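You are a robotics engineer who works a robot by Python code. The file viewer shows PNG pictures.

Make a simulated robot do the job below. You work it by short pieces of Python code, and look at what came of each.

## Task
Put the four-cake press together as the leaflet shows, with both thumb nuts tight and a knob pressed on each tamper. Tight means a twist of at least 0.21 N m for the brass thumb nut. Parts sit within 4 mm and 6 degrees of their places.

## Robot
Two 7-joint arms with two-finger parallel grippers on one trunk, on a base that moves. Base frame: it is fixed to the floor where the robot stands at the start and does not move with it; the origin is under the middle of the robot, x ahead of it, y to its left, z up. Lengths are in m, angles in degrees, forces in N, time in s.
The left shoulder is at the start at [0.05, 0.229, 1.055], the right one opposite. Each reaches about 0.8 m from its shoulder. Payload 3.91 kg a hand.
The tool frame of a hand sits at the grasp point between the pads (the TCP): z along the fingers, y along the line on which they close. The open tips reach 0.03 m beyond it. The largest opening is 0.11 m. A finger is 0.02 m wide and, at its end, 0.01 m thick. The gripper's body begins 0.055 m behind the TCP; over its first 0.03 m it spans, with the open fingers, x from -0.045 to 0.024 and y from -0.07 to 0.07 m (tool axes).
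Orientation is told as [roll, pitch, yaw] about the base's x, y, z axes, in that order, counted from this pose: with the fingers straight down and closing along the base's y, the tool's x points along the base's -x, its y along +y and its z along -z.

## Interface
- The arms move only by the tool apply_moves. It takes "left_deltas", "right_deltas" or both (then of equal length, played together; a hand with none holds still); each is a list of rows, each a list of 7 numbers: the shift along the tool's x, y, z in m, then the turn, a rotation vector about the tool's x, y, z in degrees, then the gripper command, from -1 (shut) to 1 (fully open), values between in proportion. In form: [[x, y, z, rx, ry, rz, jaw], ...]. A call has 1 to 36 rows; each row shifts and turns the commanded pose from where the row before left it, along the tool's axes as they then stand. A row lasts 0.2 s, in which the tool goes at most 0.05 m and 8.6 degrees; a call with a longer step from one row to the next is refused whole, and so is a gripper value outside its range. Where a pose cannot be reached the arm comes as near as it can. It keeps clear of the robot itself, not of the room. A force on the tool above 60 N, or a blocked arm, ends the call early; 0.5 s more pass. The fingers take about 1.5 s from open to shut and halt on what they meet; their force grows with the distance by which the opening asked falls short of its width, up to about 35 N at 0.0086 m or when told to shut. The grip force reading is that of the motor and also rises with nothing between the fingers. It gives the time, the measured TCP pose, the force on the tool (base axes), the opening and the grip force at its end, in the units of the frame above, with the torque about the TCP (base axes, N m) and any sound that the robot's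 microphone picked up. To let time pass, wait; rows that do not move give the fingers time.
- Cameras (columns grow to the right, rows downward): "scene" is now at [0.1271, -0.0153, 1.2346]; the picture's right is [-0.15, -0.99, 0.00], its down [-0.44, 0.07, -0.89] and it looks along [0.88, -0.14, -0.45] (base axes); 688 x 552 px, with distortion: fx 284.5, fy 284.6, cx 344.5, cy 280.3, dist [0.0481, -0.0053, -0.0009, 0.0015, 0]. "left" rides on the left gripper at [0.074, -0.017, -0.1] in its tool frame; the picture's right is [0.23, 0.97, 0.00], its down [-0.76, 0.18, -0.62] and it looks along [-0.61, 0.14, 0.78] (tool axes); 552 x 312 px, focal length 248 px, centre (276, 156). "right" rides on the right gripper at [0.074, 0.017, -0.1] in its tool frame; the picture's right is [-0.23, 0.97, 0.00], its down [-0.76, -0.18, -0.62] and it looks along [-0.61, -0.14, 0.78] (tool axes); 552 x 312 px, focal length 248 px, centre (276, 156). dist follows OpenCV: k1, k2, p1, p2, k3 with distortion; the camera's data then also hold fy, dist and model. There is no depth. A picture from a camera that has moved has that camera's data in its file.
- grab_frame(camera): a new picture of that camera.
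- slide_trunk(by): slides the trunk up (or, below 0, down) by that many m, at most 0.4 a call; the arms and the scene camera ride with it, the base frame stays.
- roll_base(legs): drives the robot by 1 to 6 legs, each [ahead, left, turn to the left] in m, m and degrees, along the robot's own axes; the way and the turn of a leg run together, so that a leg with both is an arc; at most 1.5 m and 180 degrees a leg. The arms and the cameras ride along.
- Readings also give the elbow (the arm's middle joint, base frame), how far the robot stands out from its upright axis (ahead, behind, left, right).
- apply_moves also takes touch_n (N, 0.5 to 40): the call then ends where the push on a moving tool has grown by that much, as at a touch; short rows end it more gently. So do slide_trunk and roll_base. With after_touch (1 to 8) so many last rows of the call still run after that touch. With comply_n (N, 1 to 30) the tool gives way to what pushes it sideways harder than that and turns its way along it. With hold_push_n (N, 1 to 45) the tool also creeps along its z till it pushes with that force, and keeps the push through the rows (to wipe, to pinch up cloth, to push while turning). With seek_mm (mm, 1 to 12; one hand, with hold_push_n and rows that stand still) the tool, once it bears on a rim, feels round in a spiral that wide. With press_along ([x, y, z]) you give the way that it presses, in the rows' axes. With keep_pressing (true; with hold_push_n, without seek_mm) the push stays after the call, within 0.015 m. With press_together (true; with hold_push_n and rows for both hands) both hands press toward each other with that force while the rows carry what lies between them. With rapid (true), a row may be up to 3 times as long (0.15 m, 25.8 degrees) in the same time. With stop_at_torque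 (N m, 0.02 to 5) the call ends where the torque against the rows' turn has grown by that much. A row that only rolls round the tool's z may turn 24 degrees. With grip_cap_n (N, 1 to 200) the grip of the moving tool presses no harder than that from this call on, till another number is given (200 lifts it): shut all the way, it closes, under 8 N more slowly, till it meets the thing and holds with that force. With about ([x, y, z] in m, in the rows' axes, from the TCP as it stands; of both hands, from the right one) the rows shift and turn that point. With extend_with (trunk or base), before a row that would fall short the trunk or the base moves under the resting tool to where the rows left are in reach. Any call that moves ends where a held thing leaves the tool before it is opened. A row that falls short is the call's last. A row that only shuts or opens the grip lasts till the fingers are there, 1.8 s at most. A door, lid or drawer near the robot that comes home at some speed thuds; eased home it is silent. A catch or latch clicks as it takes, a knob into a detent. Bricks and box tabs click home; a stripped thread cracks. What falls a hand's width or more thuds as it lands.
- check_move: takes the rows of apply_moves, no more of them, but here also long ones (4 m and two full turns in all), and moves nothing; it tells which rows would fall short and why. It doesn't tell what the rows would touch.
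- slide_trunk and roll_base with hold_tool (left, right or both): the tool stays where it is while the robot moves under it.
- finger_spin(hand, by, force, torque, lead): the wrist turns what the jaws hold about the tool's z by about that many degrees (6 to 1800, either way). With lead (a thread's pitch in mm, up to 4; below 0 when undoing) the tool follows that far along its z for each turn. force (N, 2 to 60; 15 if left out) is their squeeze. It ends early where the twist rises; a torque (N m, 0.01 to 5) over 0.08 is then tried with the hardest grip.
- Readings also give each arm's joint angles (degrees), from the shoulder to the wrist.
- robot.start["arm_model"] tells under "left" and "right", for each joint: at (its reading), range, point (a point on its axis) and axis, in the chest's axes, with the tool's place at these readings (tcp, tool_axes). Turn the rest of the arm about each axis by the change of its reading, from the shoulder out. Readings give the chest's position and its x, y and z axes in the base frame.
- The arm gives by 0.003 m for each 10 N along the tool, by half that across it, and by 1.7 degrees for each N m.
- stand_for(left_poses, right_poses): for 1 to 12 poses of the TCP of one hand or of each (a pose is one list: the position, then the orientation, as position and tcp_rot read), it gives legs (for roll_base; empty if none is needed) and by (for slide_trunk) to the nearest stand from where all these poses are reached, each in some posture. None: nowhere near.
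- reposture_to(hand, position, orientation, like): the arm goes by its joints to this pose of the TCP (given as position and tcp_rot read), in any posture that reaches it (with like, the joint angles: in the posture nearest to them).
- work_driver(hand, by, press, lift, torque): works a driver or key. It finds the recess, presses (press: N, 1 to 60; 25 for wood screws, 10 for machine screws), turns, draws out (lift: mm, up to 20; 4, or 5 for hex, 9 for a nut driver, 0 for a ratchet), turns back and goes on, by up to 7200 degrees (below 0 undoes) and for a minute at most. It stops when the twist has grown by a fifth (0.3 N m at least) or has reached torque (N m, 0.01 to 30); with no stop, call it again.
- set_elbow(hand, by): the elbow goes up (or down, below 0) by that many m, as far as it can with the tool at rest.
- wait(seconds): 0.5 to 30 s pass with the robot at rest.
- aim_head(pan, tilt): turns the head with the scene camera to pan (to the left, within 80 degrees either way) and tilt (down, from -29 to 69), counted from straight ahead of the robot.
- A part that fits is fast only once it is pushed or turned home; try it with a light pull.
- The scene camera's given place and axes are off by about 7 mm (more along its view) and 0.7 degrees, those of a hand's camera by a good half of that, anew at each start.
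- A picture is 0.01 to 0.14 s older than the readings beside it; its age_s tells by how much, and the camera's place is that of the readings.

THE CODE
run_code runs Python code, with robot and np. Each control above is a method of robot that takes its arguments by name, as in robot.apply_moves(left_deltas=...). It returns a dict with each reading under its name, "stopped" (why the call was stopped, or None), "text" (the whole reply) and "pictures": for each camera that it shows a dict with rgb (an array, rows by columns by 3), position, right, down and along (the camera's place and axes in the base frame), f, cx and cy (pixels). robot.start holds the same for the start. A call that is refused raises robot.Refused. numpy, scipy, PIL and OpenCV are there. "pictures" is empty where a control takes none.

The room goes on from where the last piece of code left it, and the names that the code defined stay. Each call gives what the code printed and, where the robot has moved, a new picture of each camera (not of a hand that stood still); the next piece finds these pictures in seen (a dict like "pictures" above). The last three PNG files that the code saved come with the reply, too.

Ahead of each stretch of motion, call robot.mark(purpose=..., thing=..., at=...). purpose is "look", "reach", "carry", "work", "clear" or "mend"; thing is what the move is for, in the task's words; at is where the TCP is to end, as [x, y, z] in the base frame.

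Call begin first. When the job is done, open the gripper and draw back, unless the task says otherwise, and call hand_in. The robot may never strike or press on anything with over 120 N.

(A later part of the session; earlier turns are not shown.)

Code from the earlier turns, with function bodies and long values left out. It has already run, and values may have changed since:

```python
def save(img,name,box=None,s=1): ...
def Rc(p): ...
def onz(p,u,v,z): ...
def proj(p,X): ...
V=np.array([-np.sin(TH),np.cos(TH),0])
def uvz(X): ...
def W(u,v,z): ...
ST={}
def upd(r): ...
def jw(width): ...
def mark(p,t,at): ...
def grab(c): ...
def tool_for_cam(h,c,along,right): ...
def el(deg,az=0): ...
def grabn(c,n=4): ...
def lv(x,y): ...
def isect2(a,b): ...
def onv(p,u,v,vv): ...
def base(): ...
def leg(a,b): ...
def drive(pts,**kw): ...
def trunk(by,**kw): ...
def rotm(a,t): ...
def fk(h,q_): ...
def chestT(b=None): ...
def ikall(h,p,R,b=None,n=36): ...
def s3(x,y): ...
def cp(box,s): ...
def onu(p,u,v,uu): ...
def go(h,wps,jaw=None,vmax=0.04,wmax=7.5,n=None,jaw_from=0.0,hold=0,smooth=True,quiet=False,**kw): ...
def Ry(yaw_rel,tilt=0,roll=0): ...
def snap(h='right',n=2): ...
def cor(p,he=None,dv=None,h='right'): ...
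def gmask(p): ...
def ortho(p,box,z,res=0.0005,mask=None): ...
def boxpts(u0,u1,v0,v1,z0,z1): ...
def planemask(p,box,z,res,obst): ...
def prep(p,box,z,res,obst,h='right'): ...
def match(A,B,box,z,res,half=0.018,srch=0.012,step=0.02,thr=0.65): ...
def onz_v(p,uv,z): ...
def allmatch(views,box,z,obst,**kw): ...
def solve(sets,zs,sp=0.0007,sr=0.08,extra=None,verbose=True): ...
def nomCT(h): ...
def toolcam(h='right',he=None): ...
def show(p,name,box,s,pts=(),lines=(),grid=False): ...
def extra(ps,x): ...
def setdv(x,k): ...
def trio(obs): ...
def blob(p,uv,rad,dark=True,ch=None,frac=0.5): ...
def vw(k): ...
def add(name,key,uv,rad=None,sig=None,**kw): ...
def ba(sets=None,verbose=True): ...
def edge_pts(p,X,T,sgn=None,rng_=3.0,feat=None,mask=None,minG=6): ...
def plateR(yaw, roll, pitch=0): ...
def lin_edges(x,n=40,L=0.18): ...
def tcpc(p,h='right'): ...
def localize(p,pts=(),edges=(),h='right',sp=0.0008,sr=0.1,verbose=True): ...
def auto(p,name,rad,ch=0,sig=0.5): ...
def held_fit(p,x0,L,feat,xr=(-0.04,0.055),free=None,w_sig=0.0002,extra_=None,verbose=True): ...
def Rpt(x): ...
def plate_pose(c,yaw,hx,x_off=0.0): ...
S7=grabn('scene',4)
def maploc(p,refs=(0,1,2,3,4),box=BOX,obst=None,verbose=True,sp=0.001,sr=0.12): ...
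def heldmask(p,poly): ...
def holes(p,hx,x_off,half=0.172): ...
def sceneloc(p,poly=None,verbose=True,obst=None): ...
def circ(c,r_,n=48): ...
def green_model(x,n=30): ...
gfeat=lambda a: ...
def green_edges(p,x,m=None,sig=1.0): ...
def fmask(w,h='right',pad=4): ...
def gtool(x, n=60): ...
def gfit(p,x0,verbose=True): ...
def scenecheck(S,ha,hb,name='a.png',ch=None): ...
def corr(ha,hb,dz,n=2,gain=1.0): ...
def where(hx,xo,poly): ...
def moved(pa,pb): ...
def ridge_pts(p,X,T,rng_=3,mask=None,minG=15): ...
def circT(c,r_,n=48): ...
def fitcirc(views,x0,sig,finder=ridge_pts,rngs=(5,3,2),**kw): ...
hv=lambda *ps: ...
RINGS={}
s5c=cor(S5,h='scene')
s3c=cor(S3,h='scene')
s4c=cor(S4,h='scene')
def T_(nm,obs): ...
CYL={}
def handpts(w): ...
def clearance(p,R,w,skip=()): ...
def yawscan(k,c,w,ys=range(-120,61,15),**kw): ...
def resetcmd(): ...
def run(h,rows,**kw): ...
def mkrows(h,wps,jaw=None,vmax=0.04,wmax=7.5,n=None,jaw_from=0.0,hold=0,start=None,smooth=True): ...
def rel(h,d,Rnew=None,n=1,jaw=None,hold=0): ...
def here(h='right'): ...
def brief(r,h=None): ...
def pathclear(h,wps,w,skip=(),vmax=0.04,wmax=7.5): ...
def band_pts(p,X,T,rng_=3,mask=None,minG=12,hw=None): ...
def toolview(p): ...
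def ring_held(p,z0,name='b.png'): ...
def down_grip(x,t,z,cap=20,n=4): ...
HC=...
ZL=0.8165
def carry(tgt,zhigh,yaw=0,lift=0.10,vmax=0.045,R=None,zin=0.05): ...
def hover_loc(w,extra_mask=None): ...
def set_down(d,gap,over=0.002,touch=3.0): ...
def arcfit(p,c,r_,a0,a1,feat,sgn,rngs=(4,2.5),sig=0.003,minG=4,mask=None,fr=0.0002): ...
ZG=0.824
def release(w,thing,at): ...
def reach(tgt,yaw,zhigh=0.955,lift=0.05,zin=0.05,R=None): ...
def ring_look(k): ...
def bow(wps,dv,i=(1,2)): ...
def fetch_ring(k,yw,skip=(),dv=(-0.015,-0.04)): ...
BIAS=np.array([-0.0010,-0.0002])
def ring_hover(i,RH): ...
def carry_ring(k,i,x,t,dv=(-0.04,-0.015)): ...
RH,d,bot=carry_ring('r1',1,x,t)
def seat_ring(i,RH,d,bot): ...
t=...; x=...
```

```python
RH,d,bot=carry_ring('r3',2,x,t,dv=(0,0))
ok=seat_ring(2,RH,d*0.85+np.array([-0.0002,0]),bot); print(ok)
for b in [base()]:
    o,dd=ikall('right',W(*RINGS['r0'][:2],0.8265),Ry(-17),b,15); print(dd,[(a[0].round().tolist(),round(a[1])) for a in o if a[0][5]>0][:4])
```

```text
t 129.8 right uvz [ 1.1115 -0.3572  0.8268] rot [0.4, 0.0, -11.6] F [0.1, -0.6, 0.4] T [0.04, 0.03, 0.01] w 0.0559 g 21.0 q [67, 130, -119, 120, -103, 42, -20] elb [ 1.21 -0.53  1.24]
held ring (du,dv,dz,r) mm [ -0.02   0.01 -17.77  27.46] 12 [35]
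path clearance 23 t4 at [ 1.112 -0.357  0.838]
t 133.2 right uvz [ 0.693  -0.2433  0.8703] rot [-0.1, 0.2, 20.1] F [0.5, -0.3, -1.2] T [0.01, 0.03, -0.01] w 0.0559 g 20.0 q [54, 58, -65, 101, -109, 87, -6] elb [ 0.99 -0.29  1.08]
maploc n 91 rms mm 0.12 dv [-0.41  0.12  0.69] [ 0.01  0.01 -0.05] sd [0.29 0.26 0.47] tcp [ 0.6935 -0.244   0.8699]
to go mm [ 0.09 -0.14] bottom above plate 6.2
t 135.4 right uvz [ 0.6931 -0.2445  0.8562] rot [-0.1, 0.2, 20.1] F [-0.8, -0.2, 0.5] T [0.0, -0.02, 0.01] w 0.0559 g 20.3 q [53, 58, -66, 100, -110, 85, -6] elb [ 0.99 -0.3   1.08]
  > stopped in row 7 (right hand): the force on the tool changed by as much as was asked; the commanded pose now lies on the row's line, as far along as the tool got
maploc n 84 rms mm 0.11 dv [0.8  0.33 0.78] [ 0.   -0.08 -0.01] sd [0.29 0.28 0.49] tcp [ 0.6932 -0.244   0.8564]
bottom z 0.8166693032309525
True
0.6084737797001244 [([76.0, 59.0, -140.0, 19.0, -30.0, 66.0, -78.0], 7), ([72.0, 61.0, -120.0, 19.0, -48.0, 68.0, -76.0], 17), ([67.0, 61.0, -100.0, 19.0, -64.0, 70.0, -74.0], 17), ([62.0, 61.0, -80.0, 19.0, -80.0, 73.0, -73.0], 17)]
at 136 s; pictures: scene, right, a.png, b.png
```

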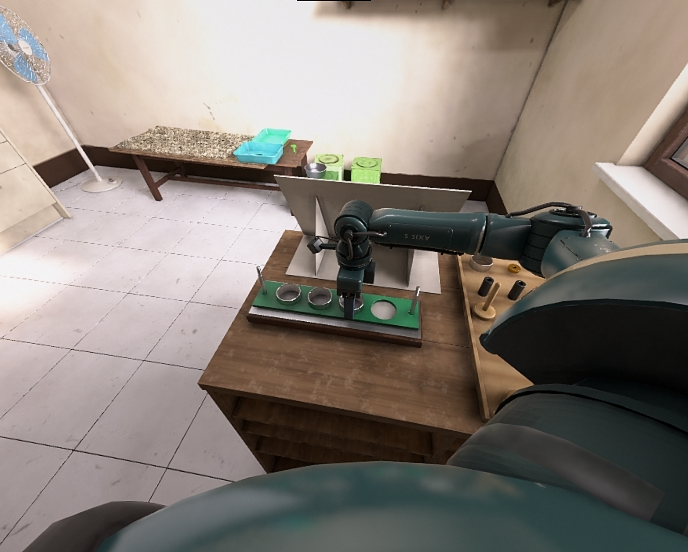

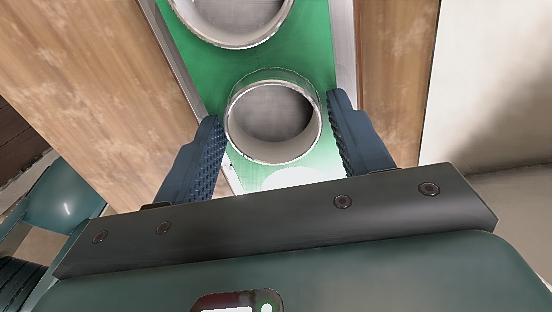

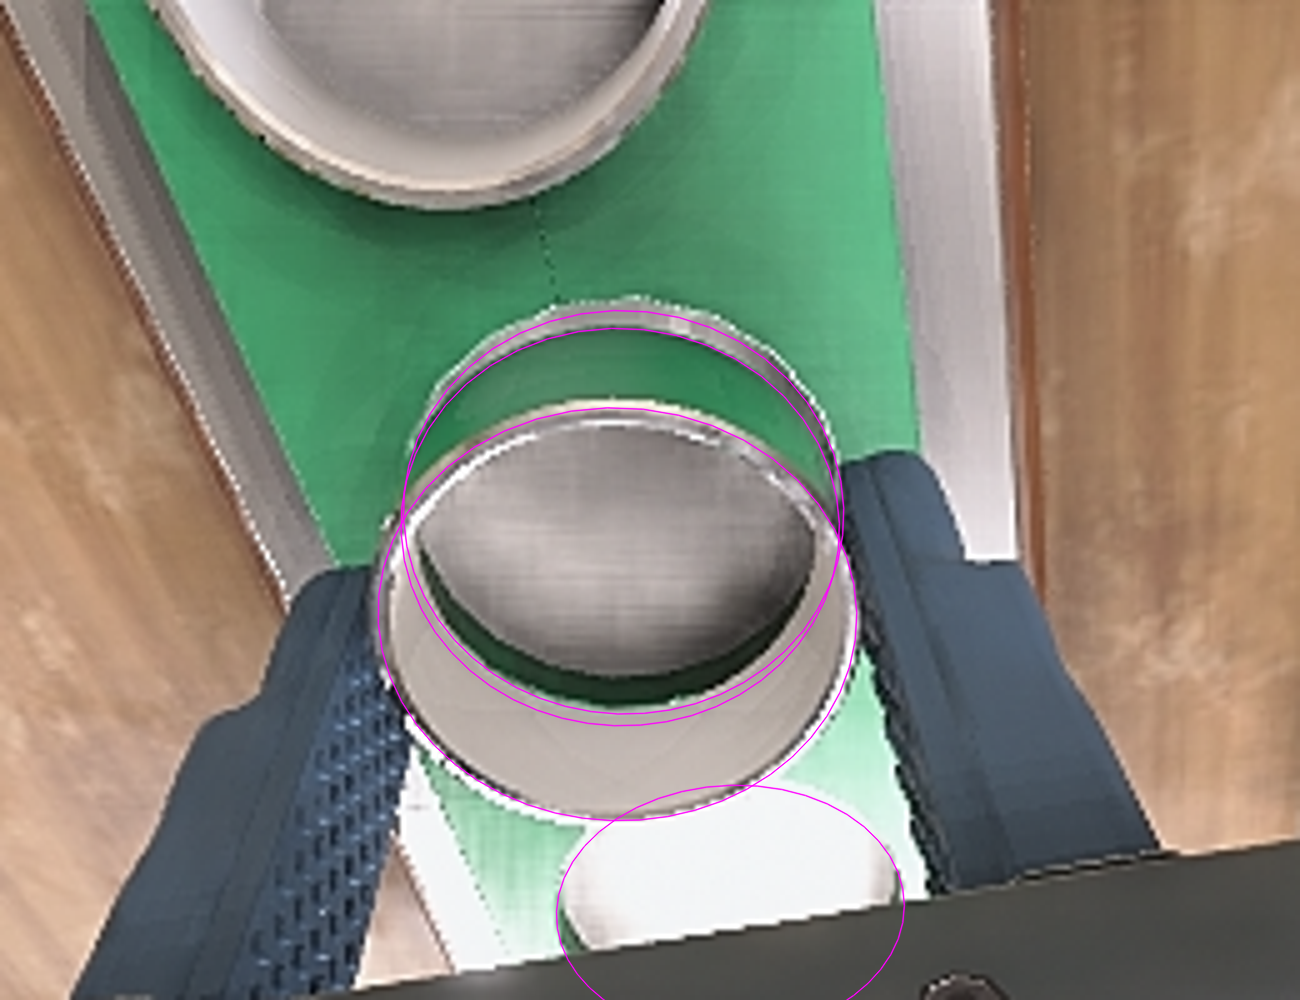

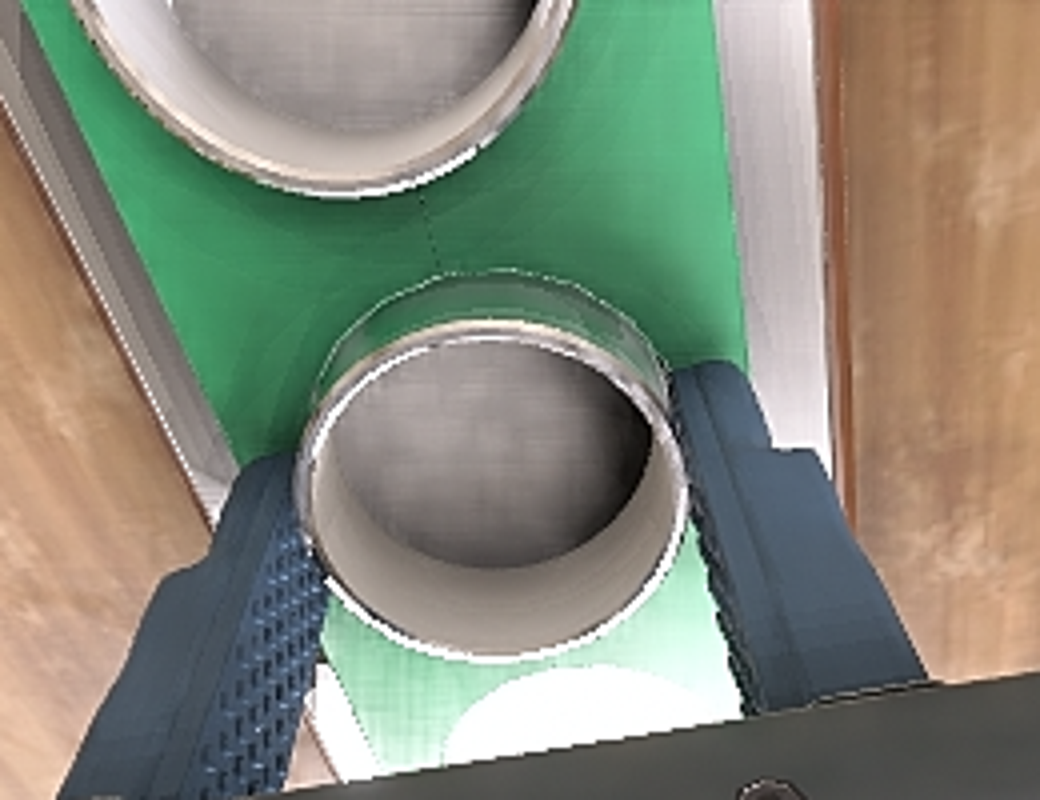

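```python
_drive=drive
def drive(pts,**kw):
    a=base()[:3]; legs=[]
    for b in pts: legs.append(leg(a,b)); a=b
    r=upd(robot.roll_base(legs=legs,**kw)); resetcmd(); brief(r,'right'); print('base',np.round(base(),4),r['stands out'],r['stopped']); return r
c=RINGS['r0']; mark('reach','ring',W(c[0],c[1],0.827))
yawscan('r0',(*c[:2],0.827),0.066,ys=range(-50,-15,5))
h0=here(); wps=[(W(h0[0]+0.003,h0[1],0.905),Ry(0)),(W(0.775,-0.255,0.955),Ry(-4)),(W(0.955,-0.235,0.955),Ry(-22))]
assert pathclear('right',wps,0.066,('h2',))>0.012
go('right',wps,vmax=0.045)
drive([(0.885,-0.769,133)])
wps=[(W(1.065,-0.11,0.945),Ry(-33)),(W(c[0]+0.008,c[1]-0.006,0.895),Ry(-36)),(W(c[0],c[1],0.853),Ry(-36))]
assert pathclear('right',wps,0.066,('r0',))>0.015
go('right',wps,vmax=0.04); x,t=ring_look('r0')
```

```text
r0 -50:8rimL -45:10rimL -40:13rimL -35:16rimL -30:19rimL -25:22rimL -20:26rimL
path clearance 23 B at [ 0.812 -0.254  0.955]
t 138.2 right uvz [ 0.9545 -0.2343  0.9558] rot [-0.1, 0.0, -1.3] F [-0.2, -0.1, 0.4] T [0.01, 0.03, 0.01] w 0.0655 g 0.0 q [51, 111, -68, 118, -85, 71, -15] elb [ 1.17 -0.42  1.24]
t 139.8 right uvz [ 1.0694 -0.2306  0.9555] rot [0.0, -0.1, -3.2] F [1.1, -0.5, 0.2] T [0.0, -0.01, 0.0] w 0.0655 g 0.0 q [51, 111, -68, 118, -85, 71, -15] elb [ 1.28 -0.42  1.24]
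base [  0.8838  -0.7674 133.0554   1.179 ] [0.586, 0.295, 0.393, 0.581] None
path clearance 21 rimL at [ 1.019 -0.002  0.853]
t 142.0 right uvz [ 1.0191 -0.0013  0.8544] rot [-0.1, 0.1, -15.4] F [0.1, 0.4, -0.6] T [0.04, -0.01, 0.0] w 0.0655 g 0.0 q [59, 58, -58, 38, -104, 81, -35] elb [ 1.1  -0.29  1.1 ]
ring [ 1.0169 -0.0021  0.8088  0.0271] 17 [46] shift [-1.7 -0.7] z 0.8518405651181553
at 142 s; pictures: scene, right, left, a.png
```

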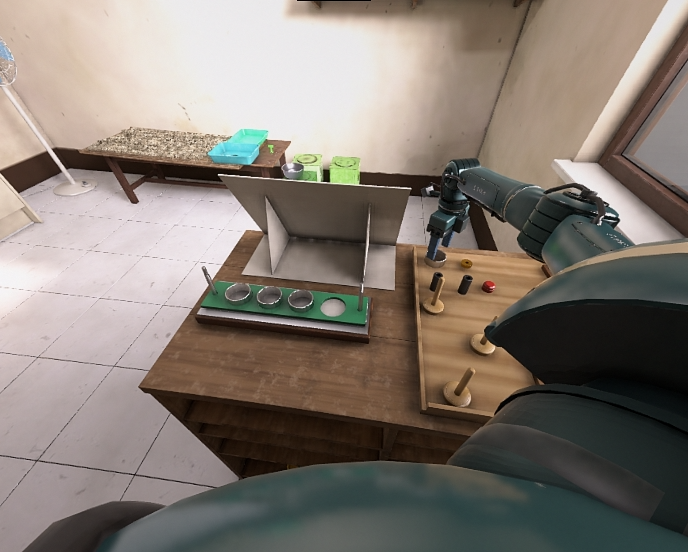

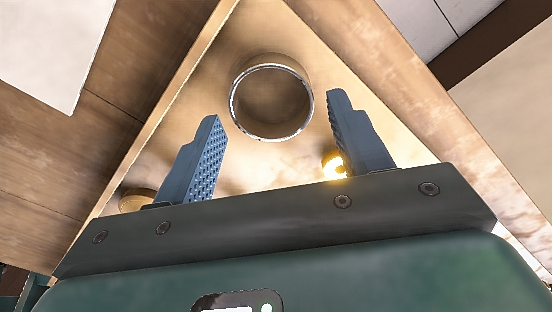

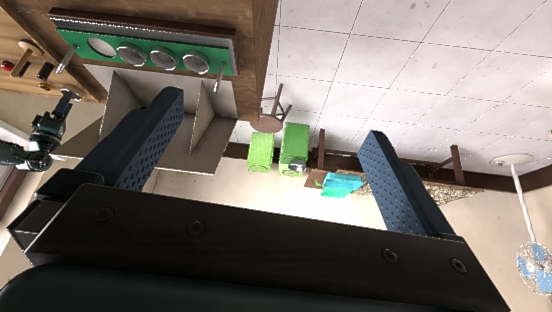

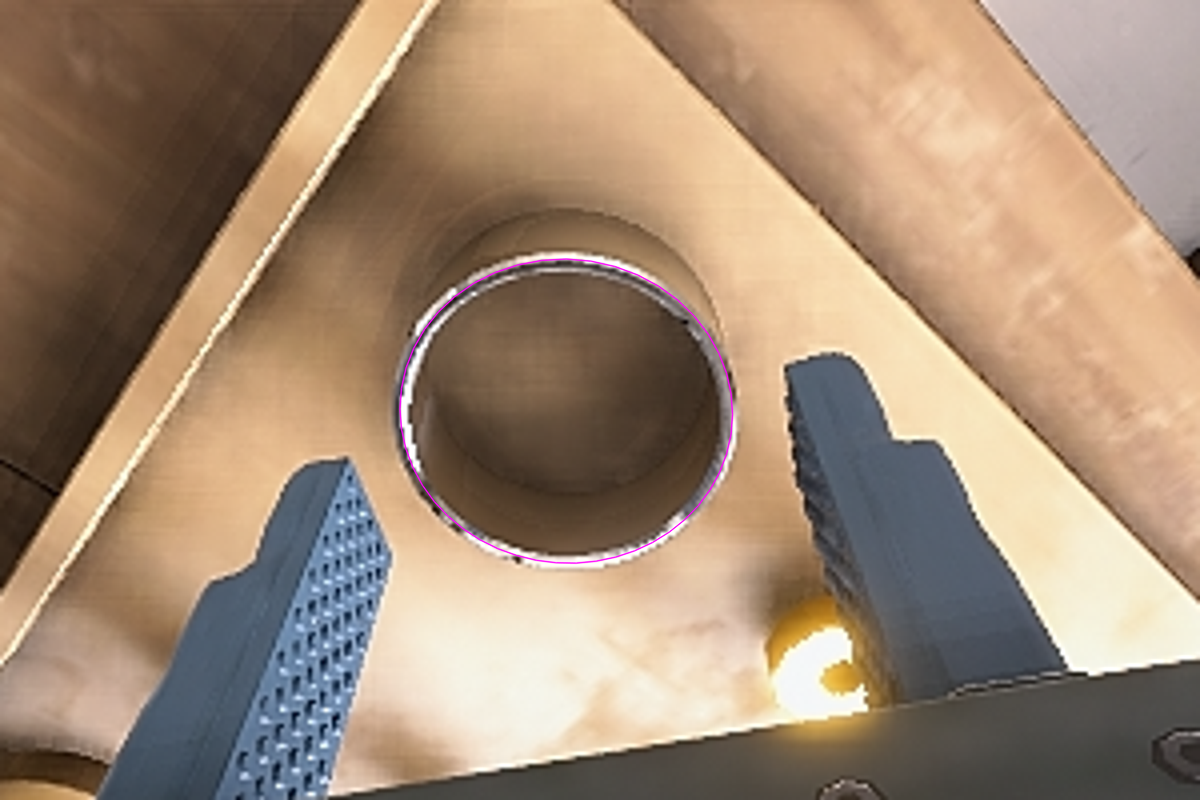

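```python
HELD=[None]
_handpts=handpts
def handpts(w):
    P_=_handpts(w)
    return P_ if HELD[0] is None else np.vstack([P_,HELD[0]])
def heldcyl(r_,z0,z1):
    a=np.linspace(0,2*np.pi,32); return np.array([(rr*np.cos(t),rr*np.sin(t),z) for t in a for z in(z0,z1) for rr in(r_,r_/2)])
p=down_grip(x,t,0.8265); RH=ring_held(p,-0.018); del CYL['r0']; HELD[0]=heldcyl(0.0282,0.018,0.04)
assert abs(ST['right_grip_width']-0.0564)<0.002
i=3; mark('carry','ring',W(*HC[i],0.8565)); h0=here(); tg=HC[i]+BIAS-RH[:2]
wps=[(W(h0[0]+0.003,h0[1]-0.002,0.88),Ry(-36)),(W(1.06,-0.09,0.955),Ry(-33)),(W(1.01,-0.225,0.972),Ry(-18)),(W(0.82,-0.248,0.972),Ry(-2)),(W(tg[0]+0.003,tg[1],0.92),Ry(0)),(W(*tg,0.871),Ry(0))]
assert pathclear('right',wps,0.0564)>0.009
go('right',wps,vmax=0.045); d,bot=ring_hover(i,RH); HELD[0]=None
ok=seat_ring(3,RH,d*0.85+np.array([-0.0002,0]),bot); print(ok)
```

```text
t 144.4 right uvz [ 1.0177 -0.0014  0.8271] rot [-0.1, 0.3, -15.4] F [0.2, 0.2, 0.8] T [-0.05, -0.01, -0.01] w 0.0556 g 20.4 q [57, 56, -58, 34, -103, 78, -37] elb [ 1.09 -0.29  1.09]
held ring (du,dv,dz,r) mm [  0.56  -0.37 -17.64  27.65] 12 [34]
path clearance 9 B at [ 0.788 -0.246  0.953]
t 148.1 right uvz [ 0.7655 -0.2442  0.8697] rot [-0.1, -0.1, 20.2] F [0.0, 0.5, 0.0] T [0.0, 0.01, 0.02] w 0.0556 g 19.8 q [54, 50, -63, 97, -112, 91, -5] elb [ 1.06 -0.29  1.06]
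maploc n 81 rms mm 0.16 dv [0.18 0.69 0.29] [0.01 0.02 0.09] sd [0.3  0.29 0.47] tcp [ 0.7646 -0.2447  0.8699]
to go mm [2.2  1.32] bottom above plate 6.3
t 150.3 right uvz [ 0.7672 -0.2435  0.8566] rot [-0.1, -0.1, 20.2] F [0.5, 0.2, 0.1] T [0.02, -0.01, 0.01] w 0.0556 g 20.1 q [53, 50, -64, 96, -113, 89, -6] elb [ 1.06 -0.29  1.06]
  > stopped in row 7 (right hand): the force on the tool changed by as much as was asked; the commanded pose now lies on the row's line, as far along as the tool got
maploc n 79 rms mm 0.15 dv [ 0.41 -0.06 -0.24] [ 0.02 -0.01 -0.  ] sd [0.28 0.27 0.46] tcp [ 0.7671 -0.243   0.8568]
bottom z 0.8171816529384633
True
at 151 s; pictures: scene, right, a.png, b.png
```

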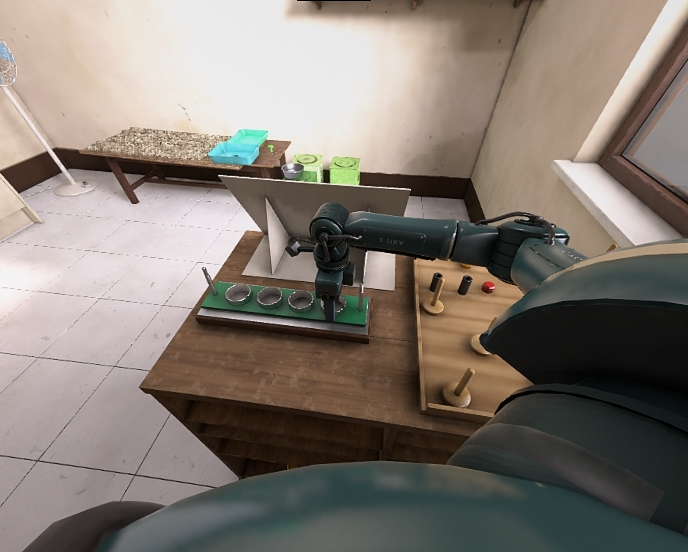

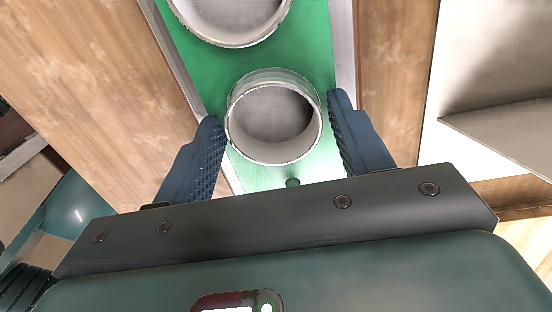

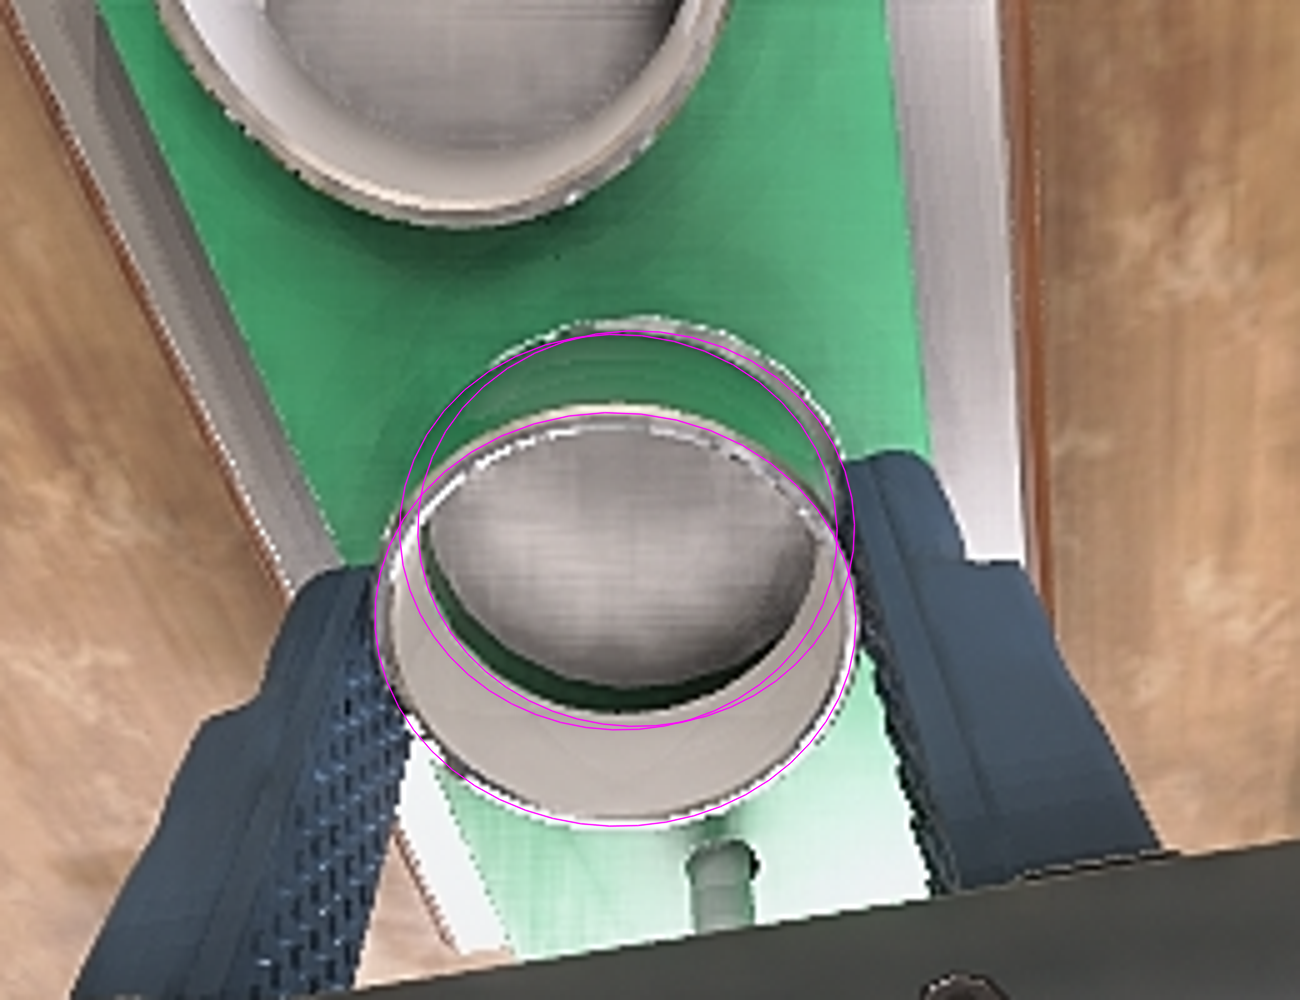

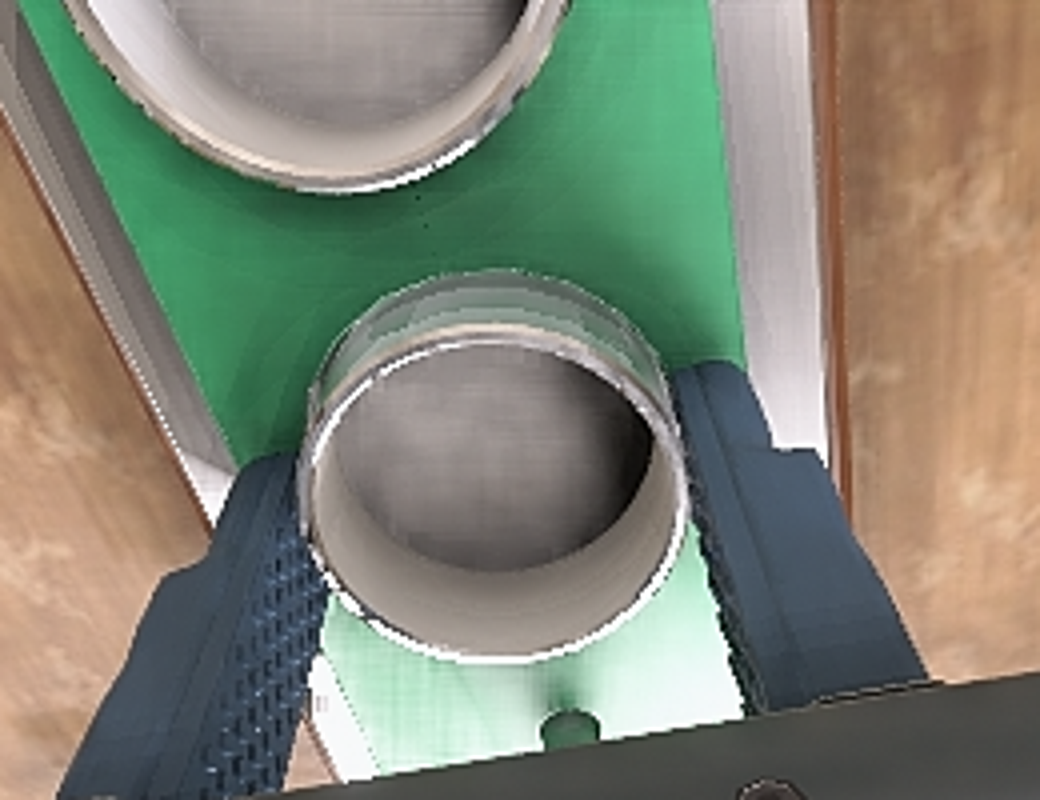

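```python
RC=[np.array(a) for a in((0.5452,-0.2455),(0.6198,-0.2443),(0.6932,-0.2440),(0.7675,-0.2434))]
def ikbest(p,R,b=None):
    o,dd=ikall('right',p,R,b or base(),15); o=[a for a in o if a[0][5]>0 and a[0][2]<-35]
    print('  d',round(dd,3),[(a[0].round().astype(int).tolist(),round(a[1])) for a in sorted(o,key=lambda a:-a[1])[:2]])
for k in('t2','t3','t4'):
    for z in(0.872,0.99): print(k,z,end=''); ikbest(W(*CYL[k][0][:2],z),Ry(-20))
for z in(0.90,1.0): print('h0',z,end=''); ikbest(W(*RC[0],z),Ry(0))
k='t2'; c=CYL[k][0]
wps=bow(reach((c[0],c[1],0.925),-12,zhigh=0.96,lift=0.06,zin=0.015),(-0.004,-0.01)); assert pathclear('right',wps,0.04,(k,'h3'))>0.007
mark('reach','tamper',W(c[0],c[1],0.872))
go('right',wps,jaw=jw(0.034),jaw_from=0.3,vmax=0.04); p=snap()
show(p,'a.png',(180,20,380,200),6,lines=[proj(cor(p),circ((c[0],c[1],0.787),0.025)),proj(cor(p),circ((c[0],c[1],0.886),0.003))])
```

```text
t2 0.872  d 0.411 [([78, 89, -100, 103, -95, 69, -12], 41), ([58, 89, -80, 103, -96, 69, -12], 41)]
t2 0.99  d 0.393 [([37, 95, -40, 107, -87, 86, -13], 29), ([58, 93, -60, 107, -89, 88, -13], 27)]
t3 0.872  d 0.331 [([99, 116, -120, 122, -106, 73, -18], 22), ([68, 112, -100, 122, -100, 60, -15], 22)]
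t3 0.99  d 0.309 [([73, 120, -80, 127, -86, 81, -20], 17), ([35, 128, -60, 127, -74, 58, -24], 17)]
t4 0.872  d 0.215 []
t4 0.99  d 0.179 []
h0 0.9  d 0.583 [([84, 9, -100, 42, -86, 79, -13], 32), ([77, 9, -80, 42, -104, 86, -14], 29)]
h0 1.0  d 0.576 [([95, 10, -100, 47, -80, 87, -11], 28), ([102, 8, -120, 47, -61, 79, -14], 27)]
path clearance 19 B at [ 0.767 -0.244  0.867]
t 153.5 right uvz [ 1.0016 -0.1807  0.9259] rot [0.2, 0.0, 8.6] F [0.4, 0.5, 0.1] T [0.02, 0.02, 0.02] w 0.0338 g 0.0 q [45, 92, -58, 106, -92, 77, -21] elb [ 1.24 -0.36  1.18]
at 154 s; pictures: scene, right, a.png
```

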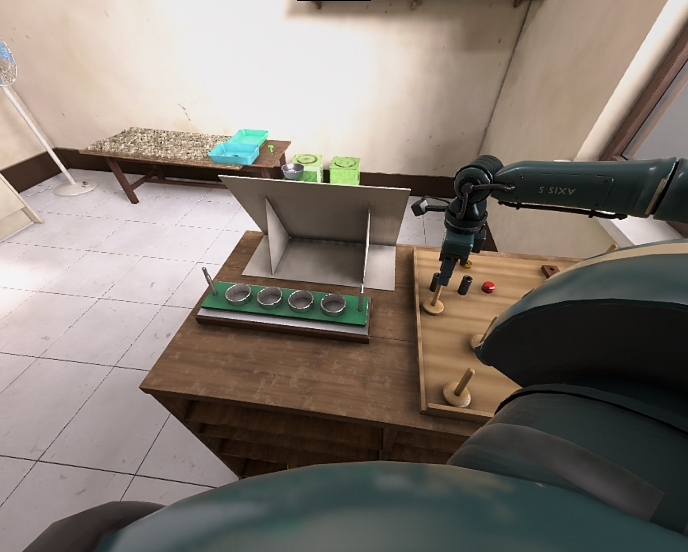

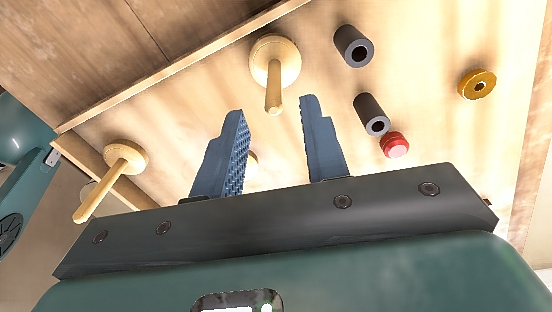

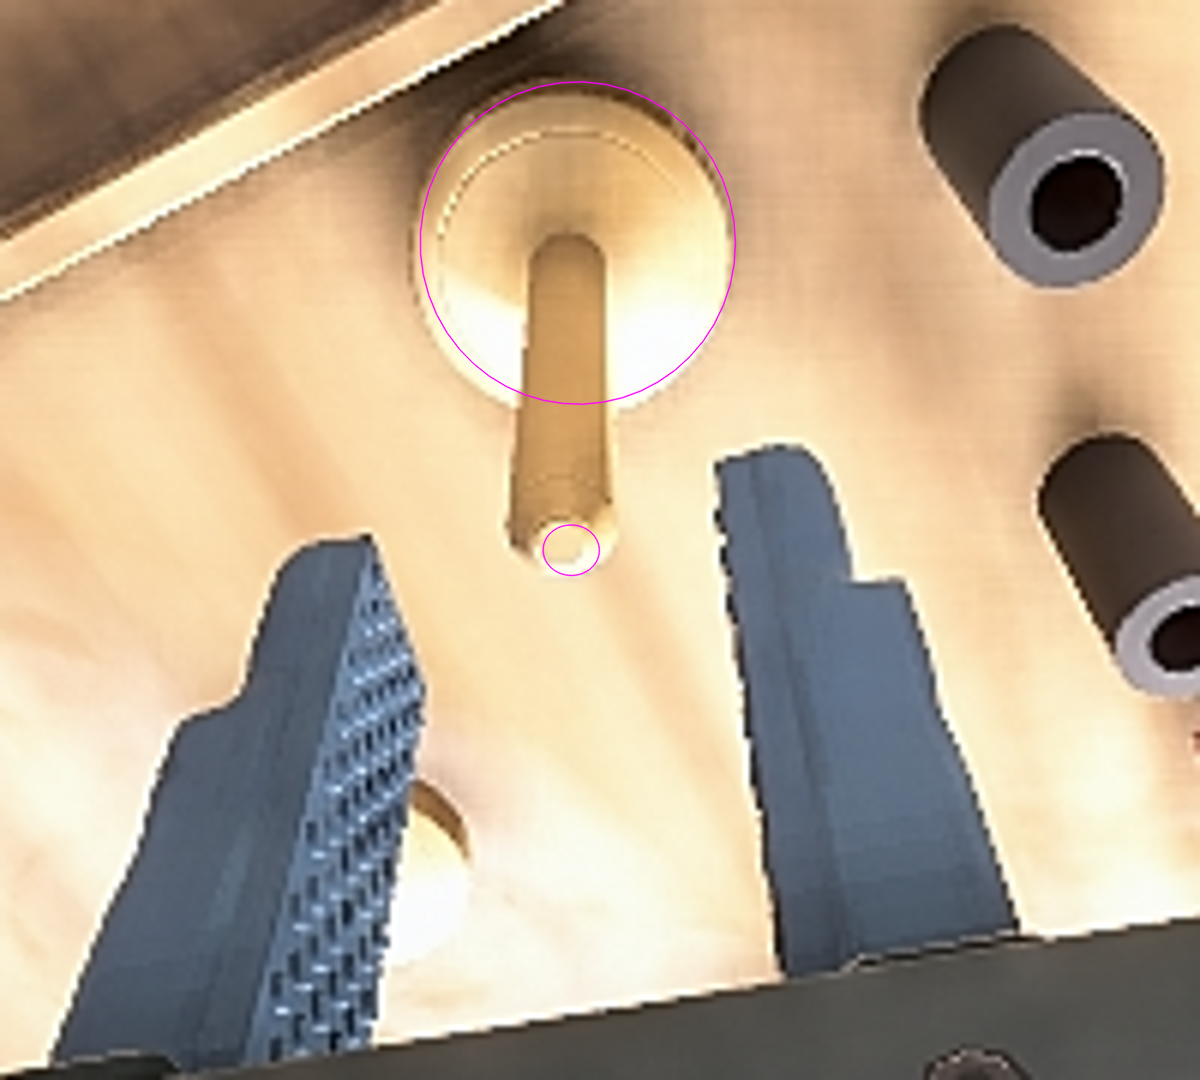

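```python
f6=cp((180,20),6); X=uvz(onz(cor(p),*f6(562,548),0.886)); t=uvz(tcpc(p)[0]); print(X,t)
print('s0',uvz(onz(cor(p),*f6(1077,201),0.836)),'s1',uvz(onz(cor(p),378.3,126.5,0.836)),'n0',uvz(onz(cor(p),479,87,0.799)),'k0',uvz(onz(cor(p),397,150.5,0.805)))
PS_t2=p
def down_grip(x,t,z,cap=20,n=4,touch=4):
    zc=(t[2]+here()[2])/2; dz=z-zc
    n1=max(1,int(np.ceil(-dz*0.35/0.008))); n2=max(2,int(np.ceil(-dz*0.65/0.007)))
    kw=dict(touch_n=touch) if touch else {}
    r=run('right',rel('right',(x[0]-t[0],x[1]-t[1],dz*0.35),n=n1)+rel('right',(0,0,dz*0.65),n=n2),**kw)
    if r['stopped']: brief(r,'right'); raise RuntimeError('touched')
    r=run('right',[[0,0,0,0,0,0,-1]],grip_cap_n=cap); brief(r,'right'); return snap()
p=down_grip(X,t,0.872,cap=25,touch=None)
tv=toolview(p); dz=0.787-uvz(ST['right_position'])[2]
show(p,'a.png',(200,20,360,180),7,lines=[proj(tv,circ((0,0,dz),0.025)),proj(tv,circ((0,0,dz+0.014),0.0215))])
```

```text
[ 0.9997 -0.1819  0.886 ] [ 0.9999 -0.1819  0.9235]
s0 [ 1.0069 -0.1156  0.836 ] s1 [ 1.0771 -0.1149  0.836 ] n0 [ 1.1007 -0.0126  0.799 ] k0 [ 1.1409 -0.0966  0.805 ]
t 157.2 right uvz [ 0.9996 -0.181   0.8731] rot [0.2, 0.0, 8.6] F [-0.1, 0.1, -0.5] T [-0.02, 0.0, 0.0] w 0.0112 g 21.1 q [41, 89, -61, 103, -96, 70, -20] elb [ 1.23 -0.34  1.17]
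at 157 s; pictures: scene, right, a.png
```

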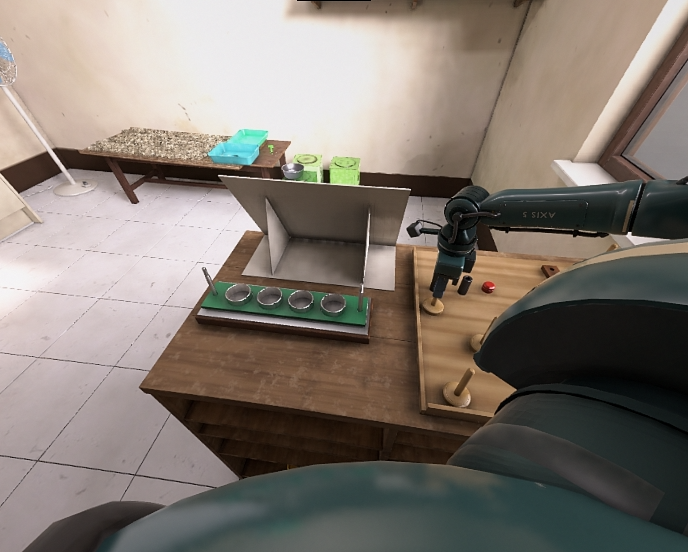

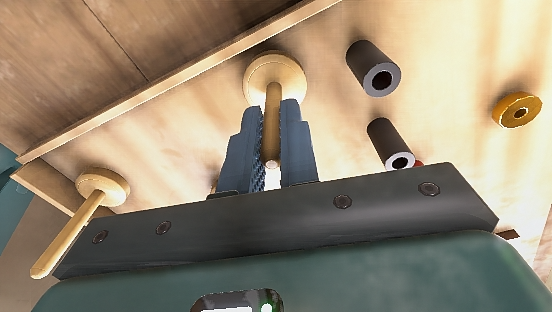

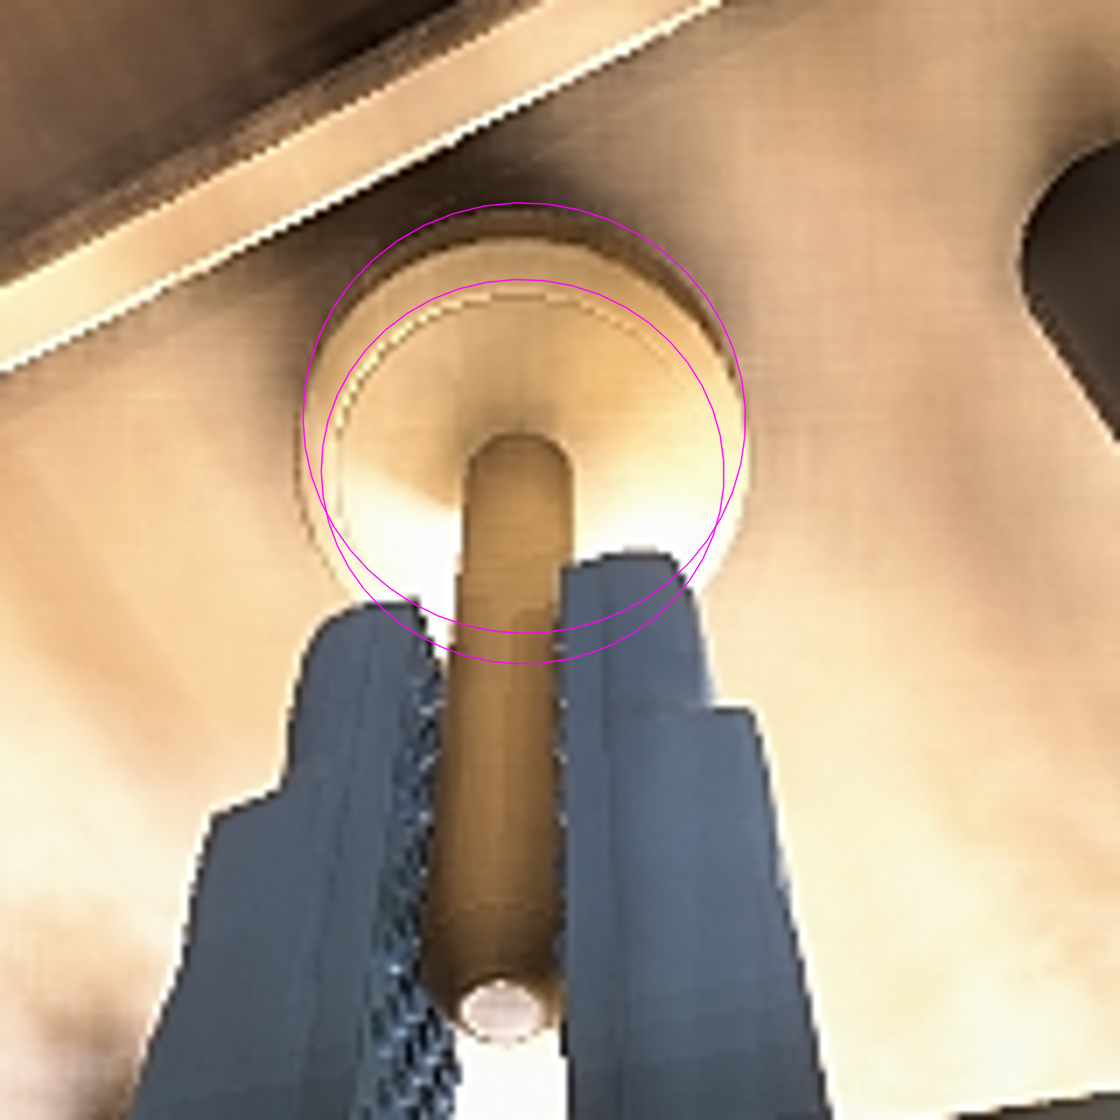

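```python
print('tip',uvz(onz(tv,*cp((200,20),7)(503,1012),dz+0.099))*1000)
def tamper_mask(): return [(236,42),(312,42),(312,110),(330,190),(215,200),(236,110)]
def tamper_hover(i,TH_):
    p=hover_loc(0.012,tamper_mask()); t,R=tcpc(p)
    bot=uvz(t+R@np.array([-TH_[0],TH_[1],-TH_[2]])); d=RC[i]-bot[:2]; print('to go mm',(d*1000).round(2),'bottom above ring',round((bot[2]-0.8385)*1000,1))
    pc=cor(p); tv=toolview(p)
    a=show(p,None,(220,30,330,130),8,lines=[proj(pc,circ((*RC[i],0.8385),0.0282)),proj(pc,circ((*RC[i],0.8385),0.026)),proj(tv,circ(TH_,0.025))]); save(np.hstack([a,show(p,None,(220,30,330,130),8)]),'a.png'); return d,bot,p
def carry_tamper(k,i,TH_,dv=(-0.02,-0.004),zh=1.018):
    del CYL[k]; HELD[0]=heldcyl(0.025,-TH_[2],-TH_[2]-0.012)
    mark('carry','tamper',W(*RC[i],0.8165-TH_[2]))
    wps=bow(carry((*(RC[i]-TH_[:2]),0.8385+0.006-TH_[2]),zh,lift=0.11,zin=0.055),dv); 
    assert pathclear('right',wps,0.012,('h%d'%i,))>0.01
    go('right',wps,vmax=0.045); HELD[0]=None; return tamper_hover(i,TH_)
TH_=np.array([0.0007,0.0,dz]); print(TH_)
d,bot,p=carry_tamper('t2',0,TH_,dv=(-0.045,-0.012))
```

```text
tip [ 1.8204 -0.691  12.9   ]
[ 0.0007  0.     -0.0861]
path clearance 9 rimL at [ 1.    -0.181  0.884]
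Traceback (most recent call last):
  File "code75", line 16, in <module>
    d,bot,p=carry_tamper('t2',0,TH_,dv=(-0.045,-0.012))
            ~~~~~~~~~~~~^^^^^^^^^^^^^^^^^^^^^^^^^^^^^^^
  File "code75", line 13, in carry_tamper
    assert pathclear('right',wps,0.012,('h%d'%i,))>0.01
           ^^^^^^^^^^^^^^^^^^^^^^^^^^^^^^^^^^^^^^^^^^^^
AssertionError
at 157 s; pictures: none, as the robot has not moved
```

```python
def carry_tamper(k,i,TH_,dv=(-0.02,-0.004),zh=1.018,thr=0.008):
    CYL.pop(k,None); HELD[0]=heldcyl(0.025,-TH_[2],-TH_[2]-0.012)
    mark('carry','tamper',W(*RC[i],0.8165-TH_[2]))
    wps=bow(carry((*(RC[i]-TH_[:2]),0.8385+0.006-TH_[2]),zh,lift=0.11,zin=0.055),dv); 
    assert pathclear('right',wps,0.012,('h%d'%i,))>thr
    go('right',wps,vmax=0.045); HELD[0]=None; return tamper_hover(i,TH_)
d,bot,p=carry_tamper('t2',0,TH_,dv=(-0.045,-0.012))
```

```text
path clearance 9 rimL at [ 1.    -0.181  0.884]
t 160.8 right uvz [ 0.5444 -0.2451  0.9289] rot [0.2, 0.1, 20.1] F [-0.3, -0.1, -0.5] T [0.03, -0.01, 0.04] w 0.0112 g 20.7 q [78, 8, -74, 43, -108, 90, -14] elb [ 0.83 -0.34  1.12]
maploc n 141 rms mm 0.2 dv [0.81 0.28 2.08] [ 0.09 -0.05 -0.  ] sd [0.29 0.35 0.5 ] tcp [ 0.5435 -0.2456  0.9293]
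to go mm [ 1.1  -0.17] bottom above ring 4.7
at 161 s; pictures: scene, right, a.png
```

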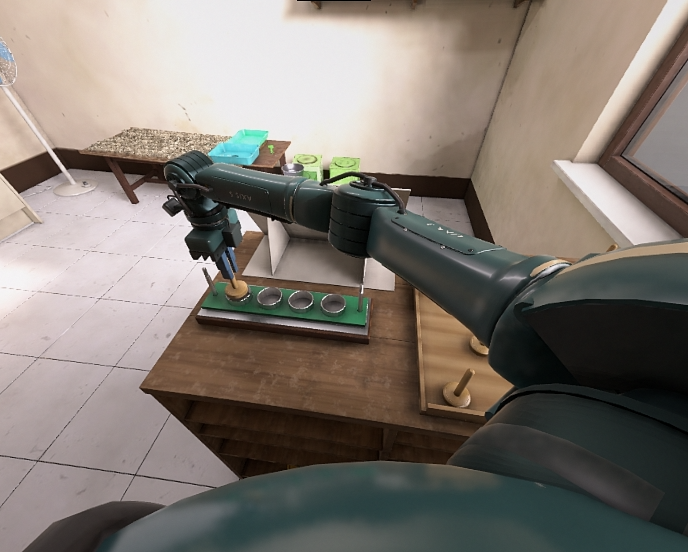

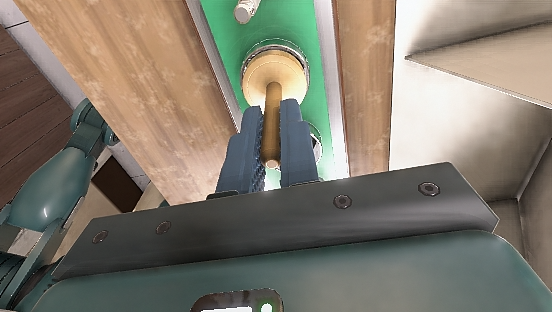

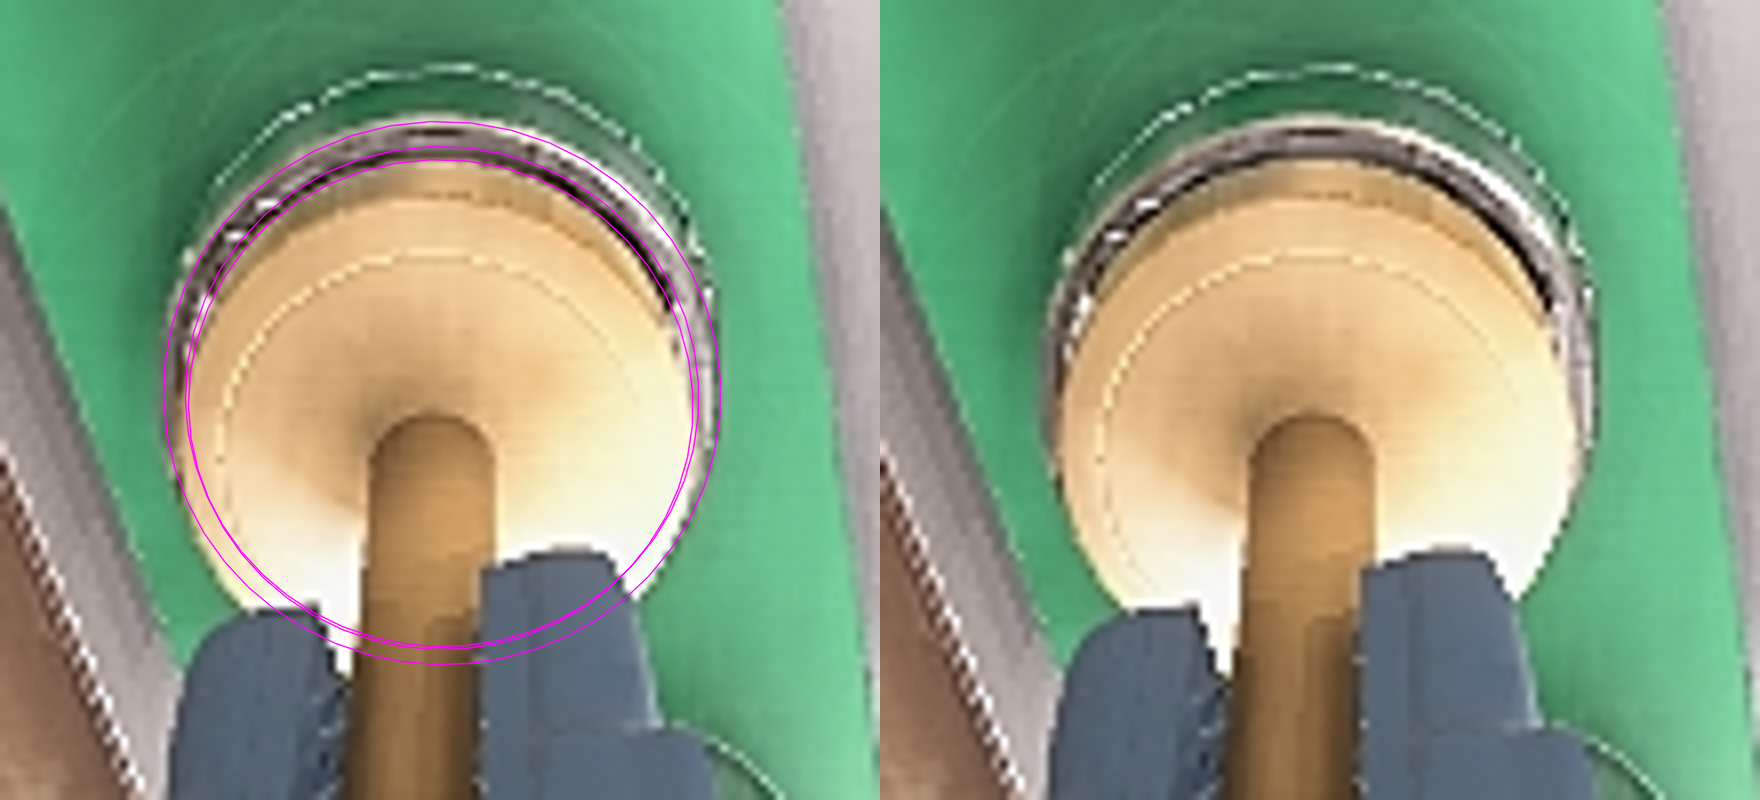

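```python
def seat_tamper(i,TH_,d,bot):
    gap=bot[2]-ZL
    rows=rel('right',(d[0],d[1],-0.002),n=1)+rel('right',(0,0,-0.008),n=3)+rel('right',(0,0,-(gap-0.014)),n=3)+rel('right',(0,0,-0.007),n=3)
    r=run('right',rows,touch_n=3.0); brief(r,'right')
    p=hover_loc(0.012,tamper_mask()); tt=uvz(tcpc(p)[0]); zb=tt[2]+TH_[2]; print('bottom z',zb); show(p,'b.png',(200,20,360,180),5)
    if zb<ZL+0.002:
        release(0.03,'tamper',W(*RC[i],0.96)); CYL['T%d'%i]=[(*RC[i],0.006,0.917)]; return True
    return False
ok=seat_tamper(0,TH_,(0.0007,-0.0002),bot); print(ok)
def fetch_tamper(k,yw,i_prev,dv=(-0.004,-0.01)):
    c=CYL[k][0]
    wps=bow(reach((c[0],c[1],0.925),yw,zhigh=0.972,lift=0.055,zin=0.02),dv); assert pathclear('right',wps,0.03,(k,'T%d'%i_prev))>0.012
    mark('reach','tamper',W(c[0],c[1],0.872))
    go('right',wps,vmax=0.045); p=snap()
    show(p,'a.png',(180,20,380,200),6,lines=[proj(cor(p),circ((c[0],c[1],0.787),0.025)),proj(cor(p),circ((c[0],c[1],0.8865),0.003))]); return p
if ok: p=fetch_tamper('t3',-25,0,dv=(0,0))
```

```text
t 163.6 right uvz [ 0.5441 -0.2453  0.9024] rot [0.1, 0.1, 20.1] F [-0.3, 0.5, -0.4] T [-0.03, -0.06, -0.04] w 0.0112 g 21.2 q [76, 8, -75, 42, -109, 88, -14] elb [ 0.83 -0.34  1.11]
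  > stopped in row 10 (right hand): the force on the tool changed by as much as was asked; the commanded pose now lies on the row's line, as far along as the tool got
maploc n 136 rms mm 0.21 dv [-0.09  0.35  0.9 ] [ 0.13 -0.02  0.01] sd [0.27 0.31 0.47] tcp [ 0.5453 -0.2456  0.9025]
bottom z 0.8164146428224412
True
path clearance 34 B at [ 0.814 -0.26   0.972]
t 167.5 right uvz [ 1.0975 -0.273   0.9251] rot [-0.1, -0.1, -4.3] F [0.4, -1.0, -0.6] T [0.05, -0.02, -0.01] w 0.03 g 0.0 q [57, 117, -81, 125, -90, 65, -14] elb [ 1.3  -0.46  1.24]
at 168 s; pictures: scene, right, b.png, a.png
```

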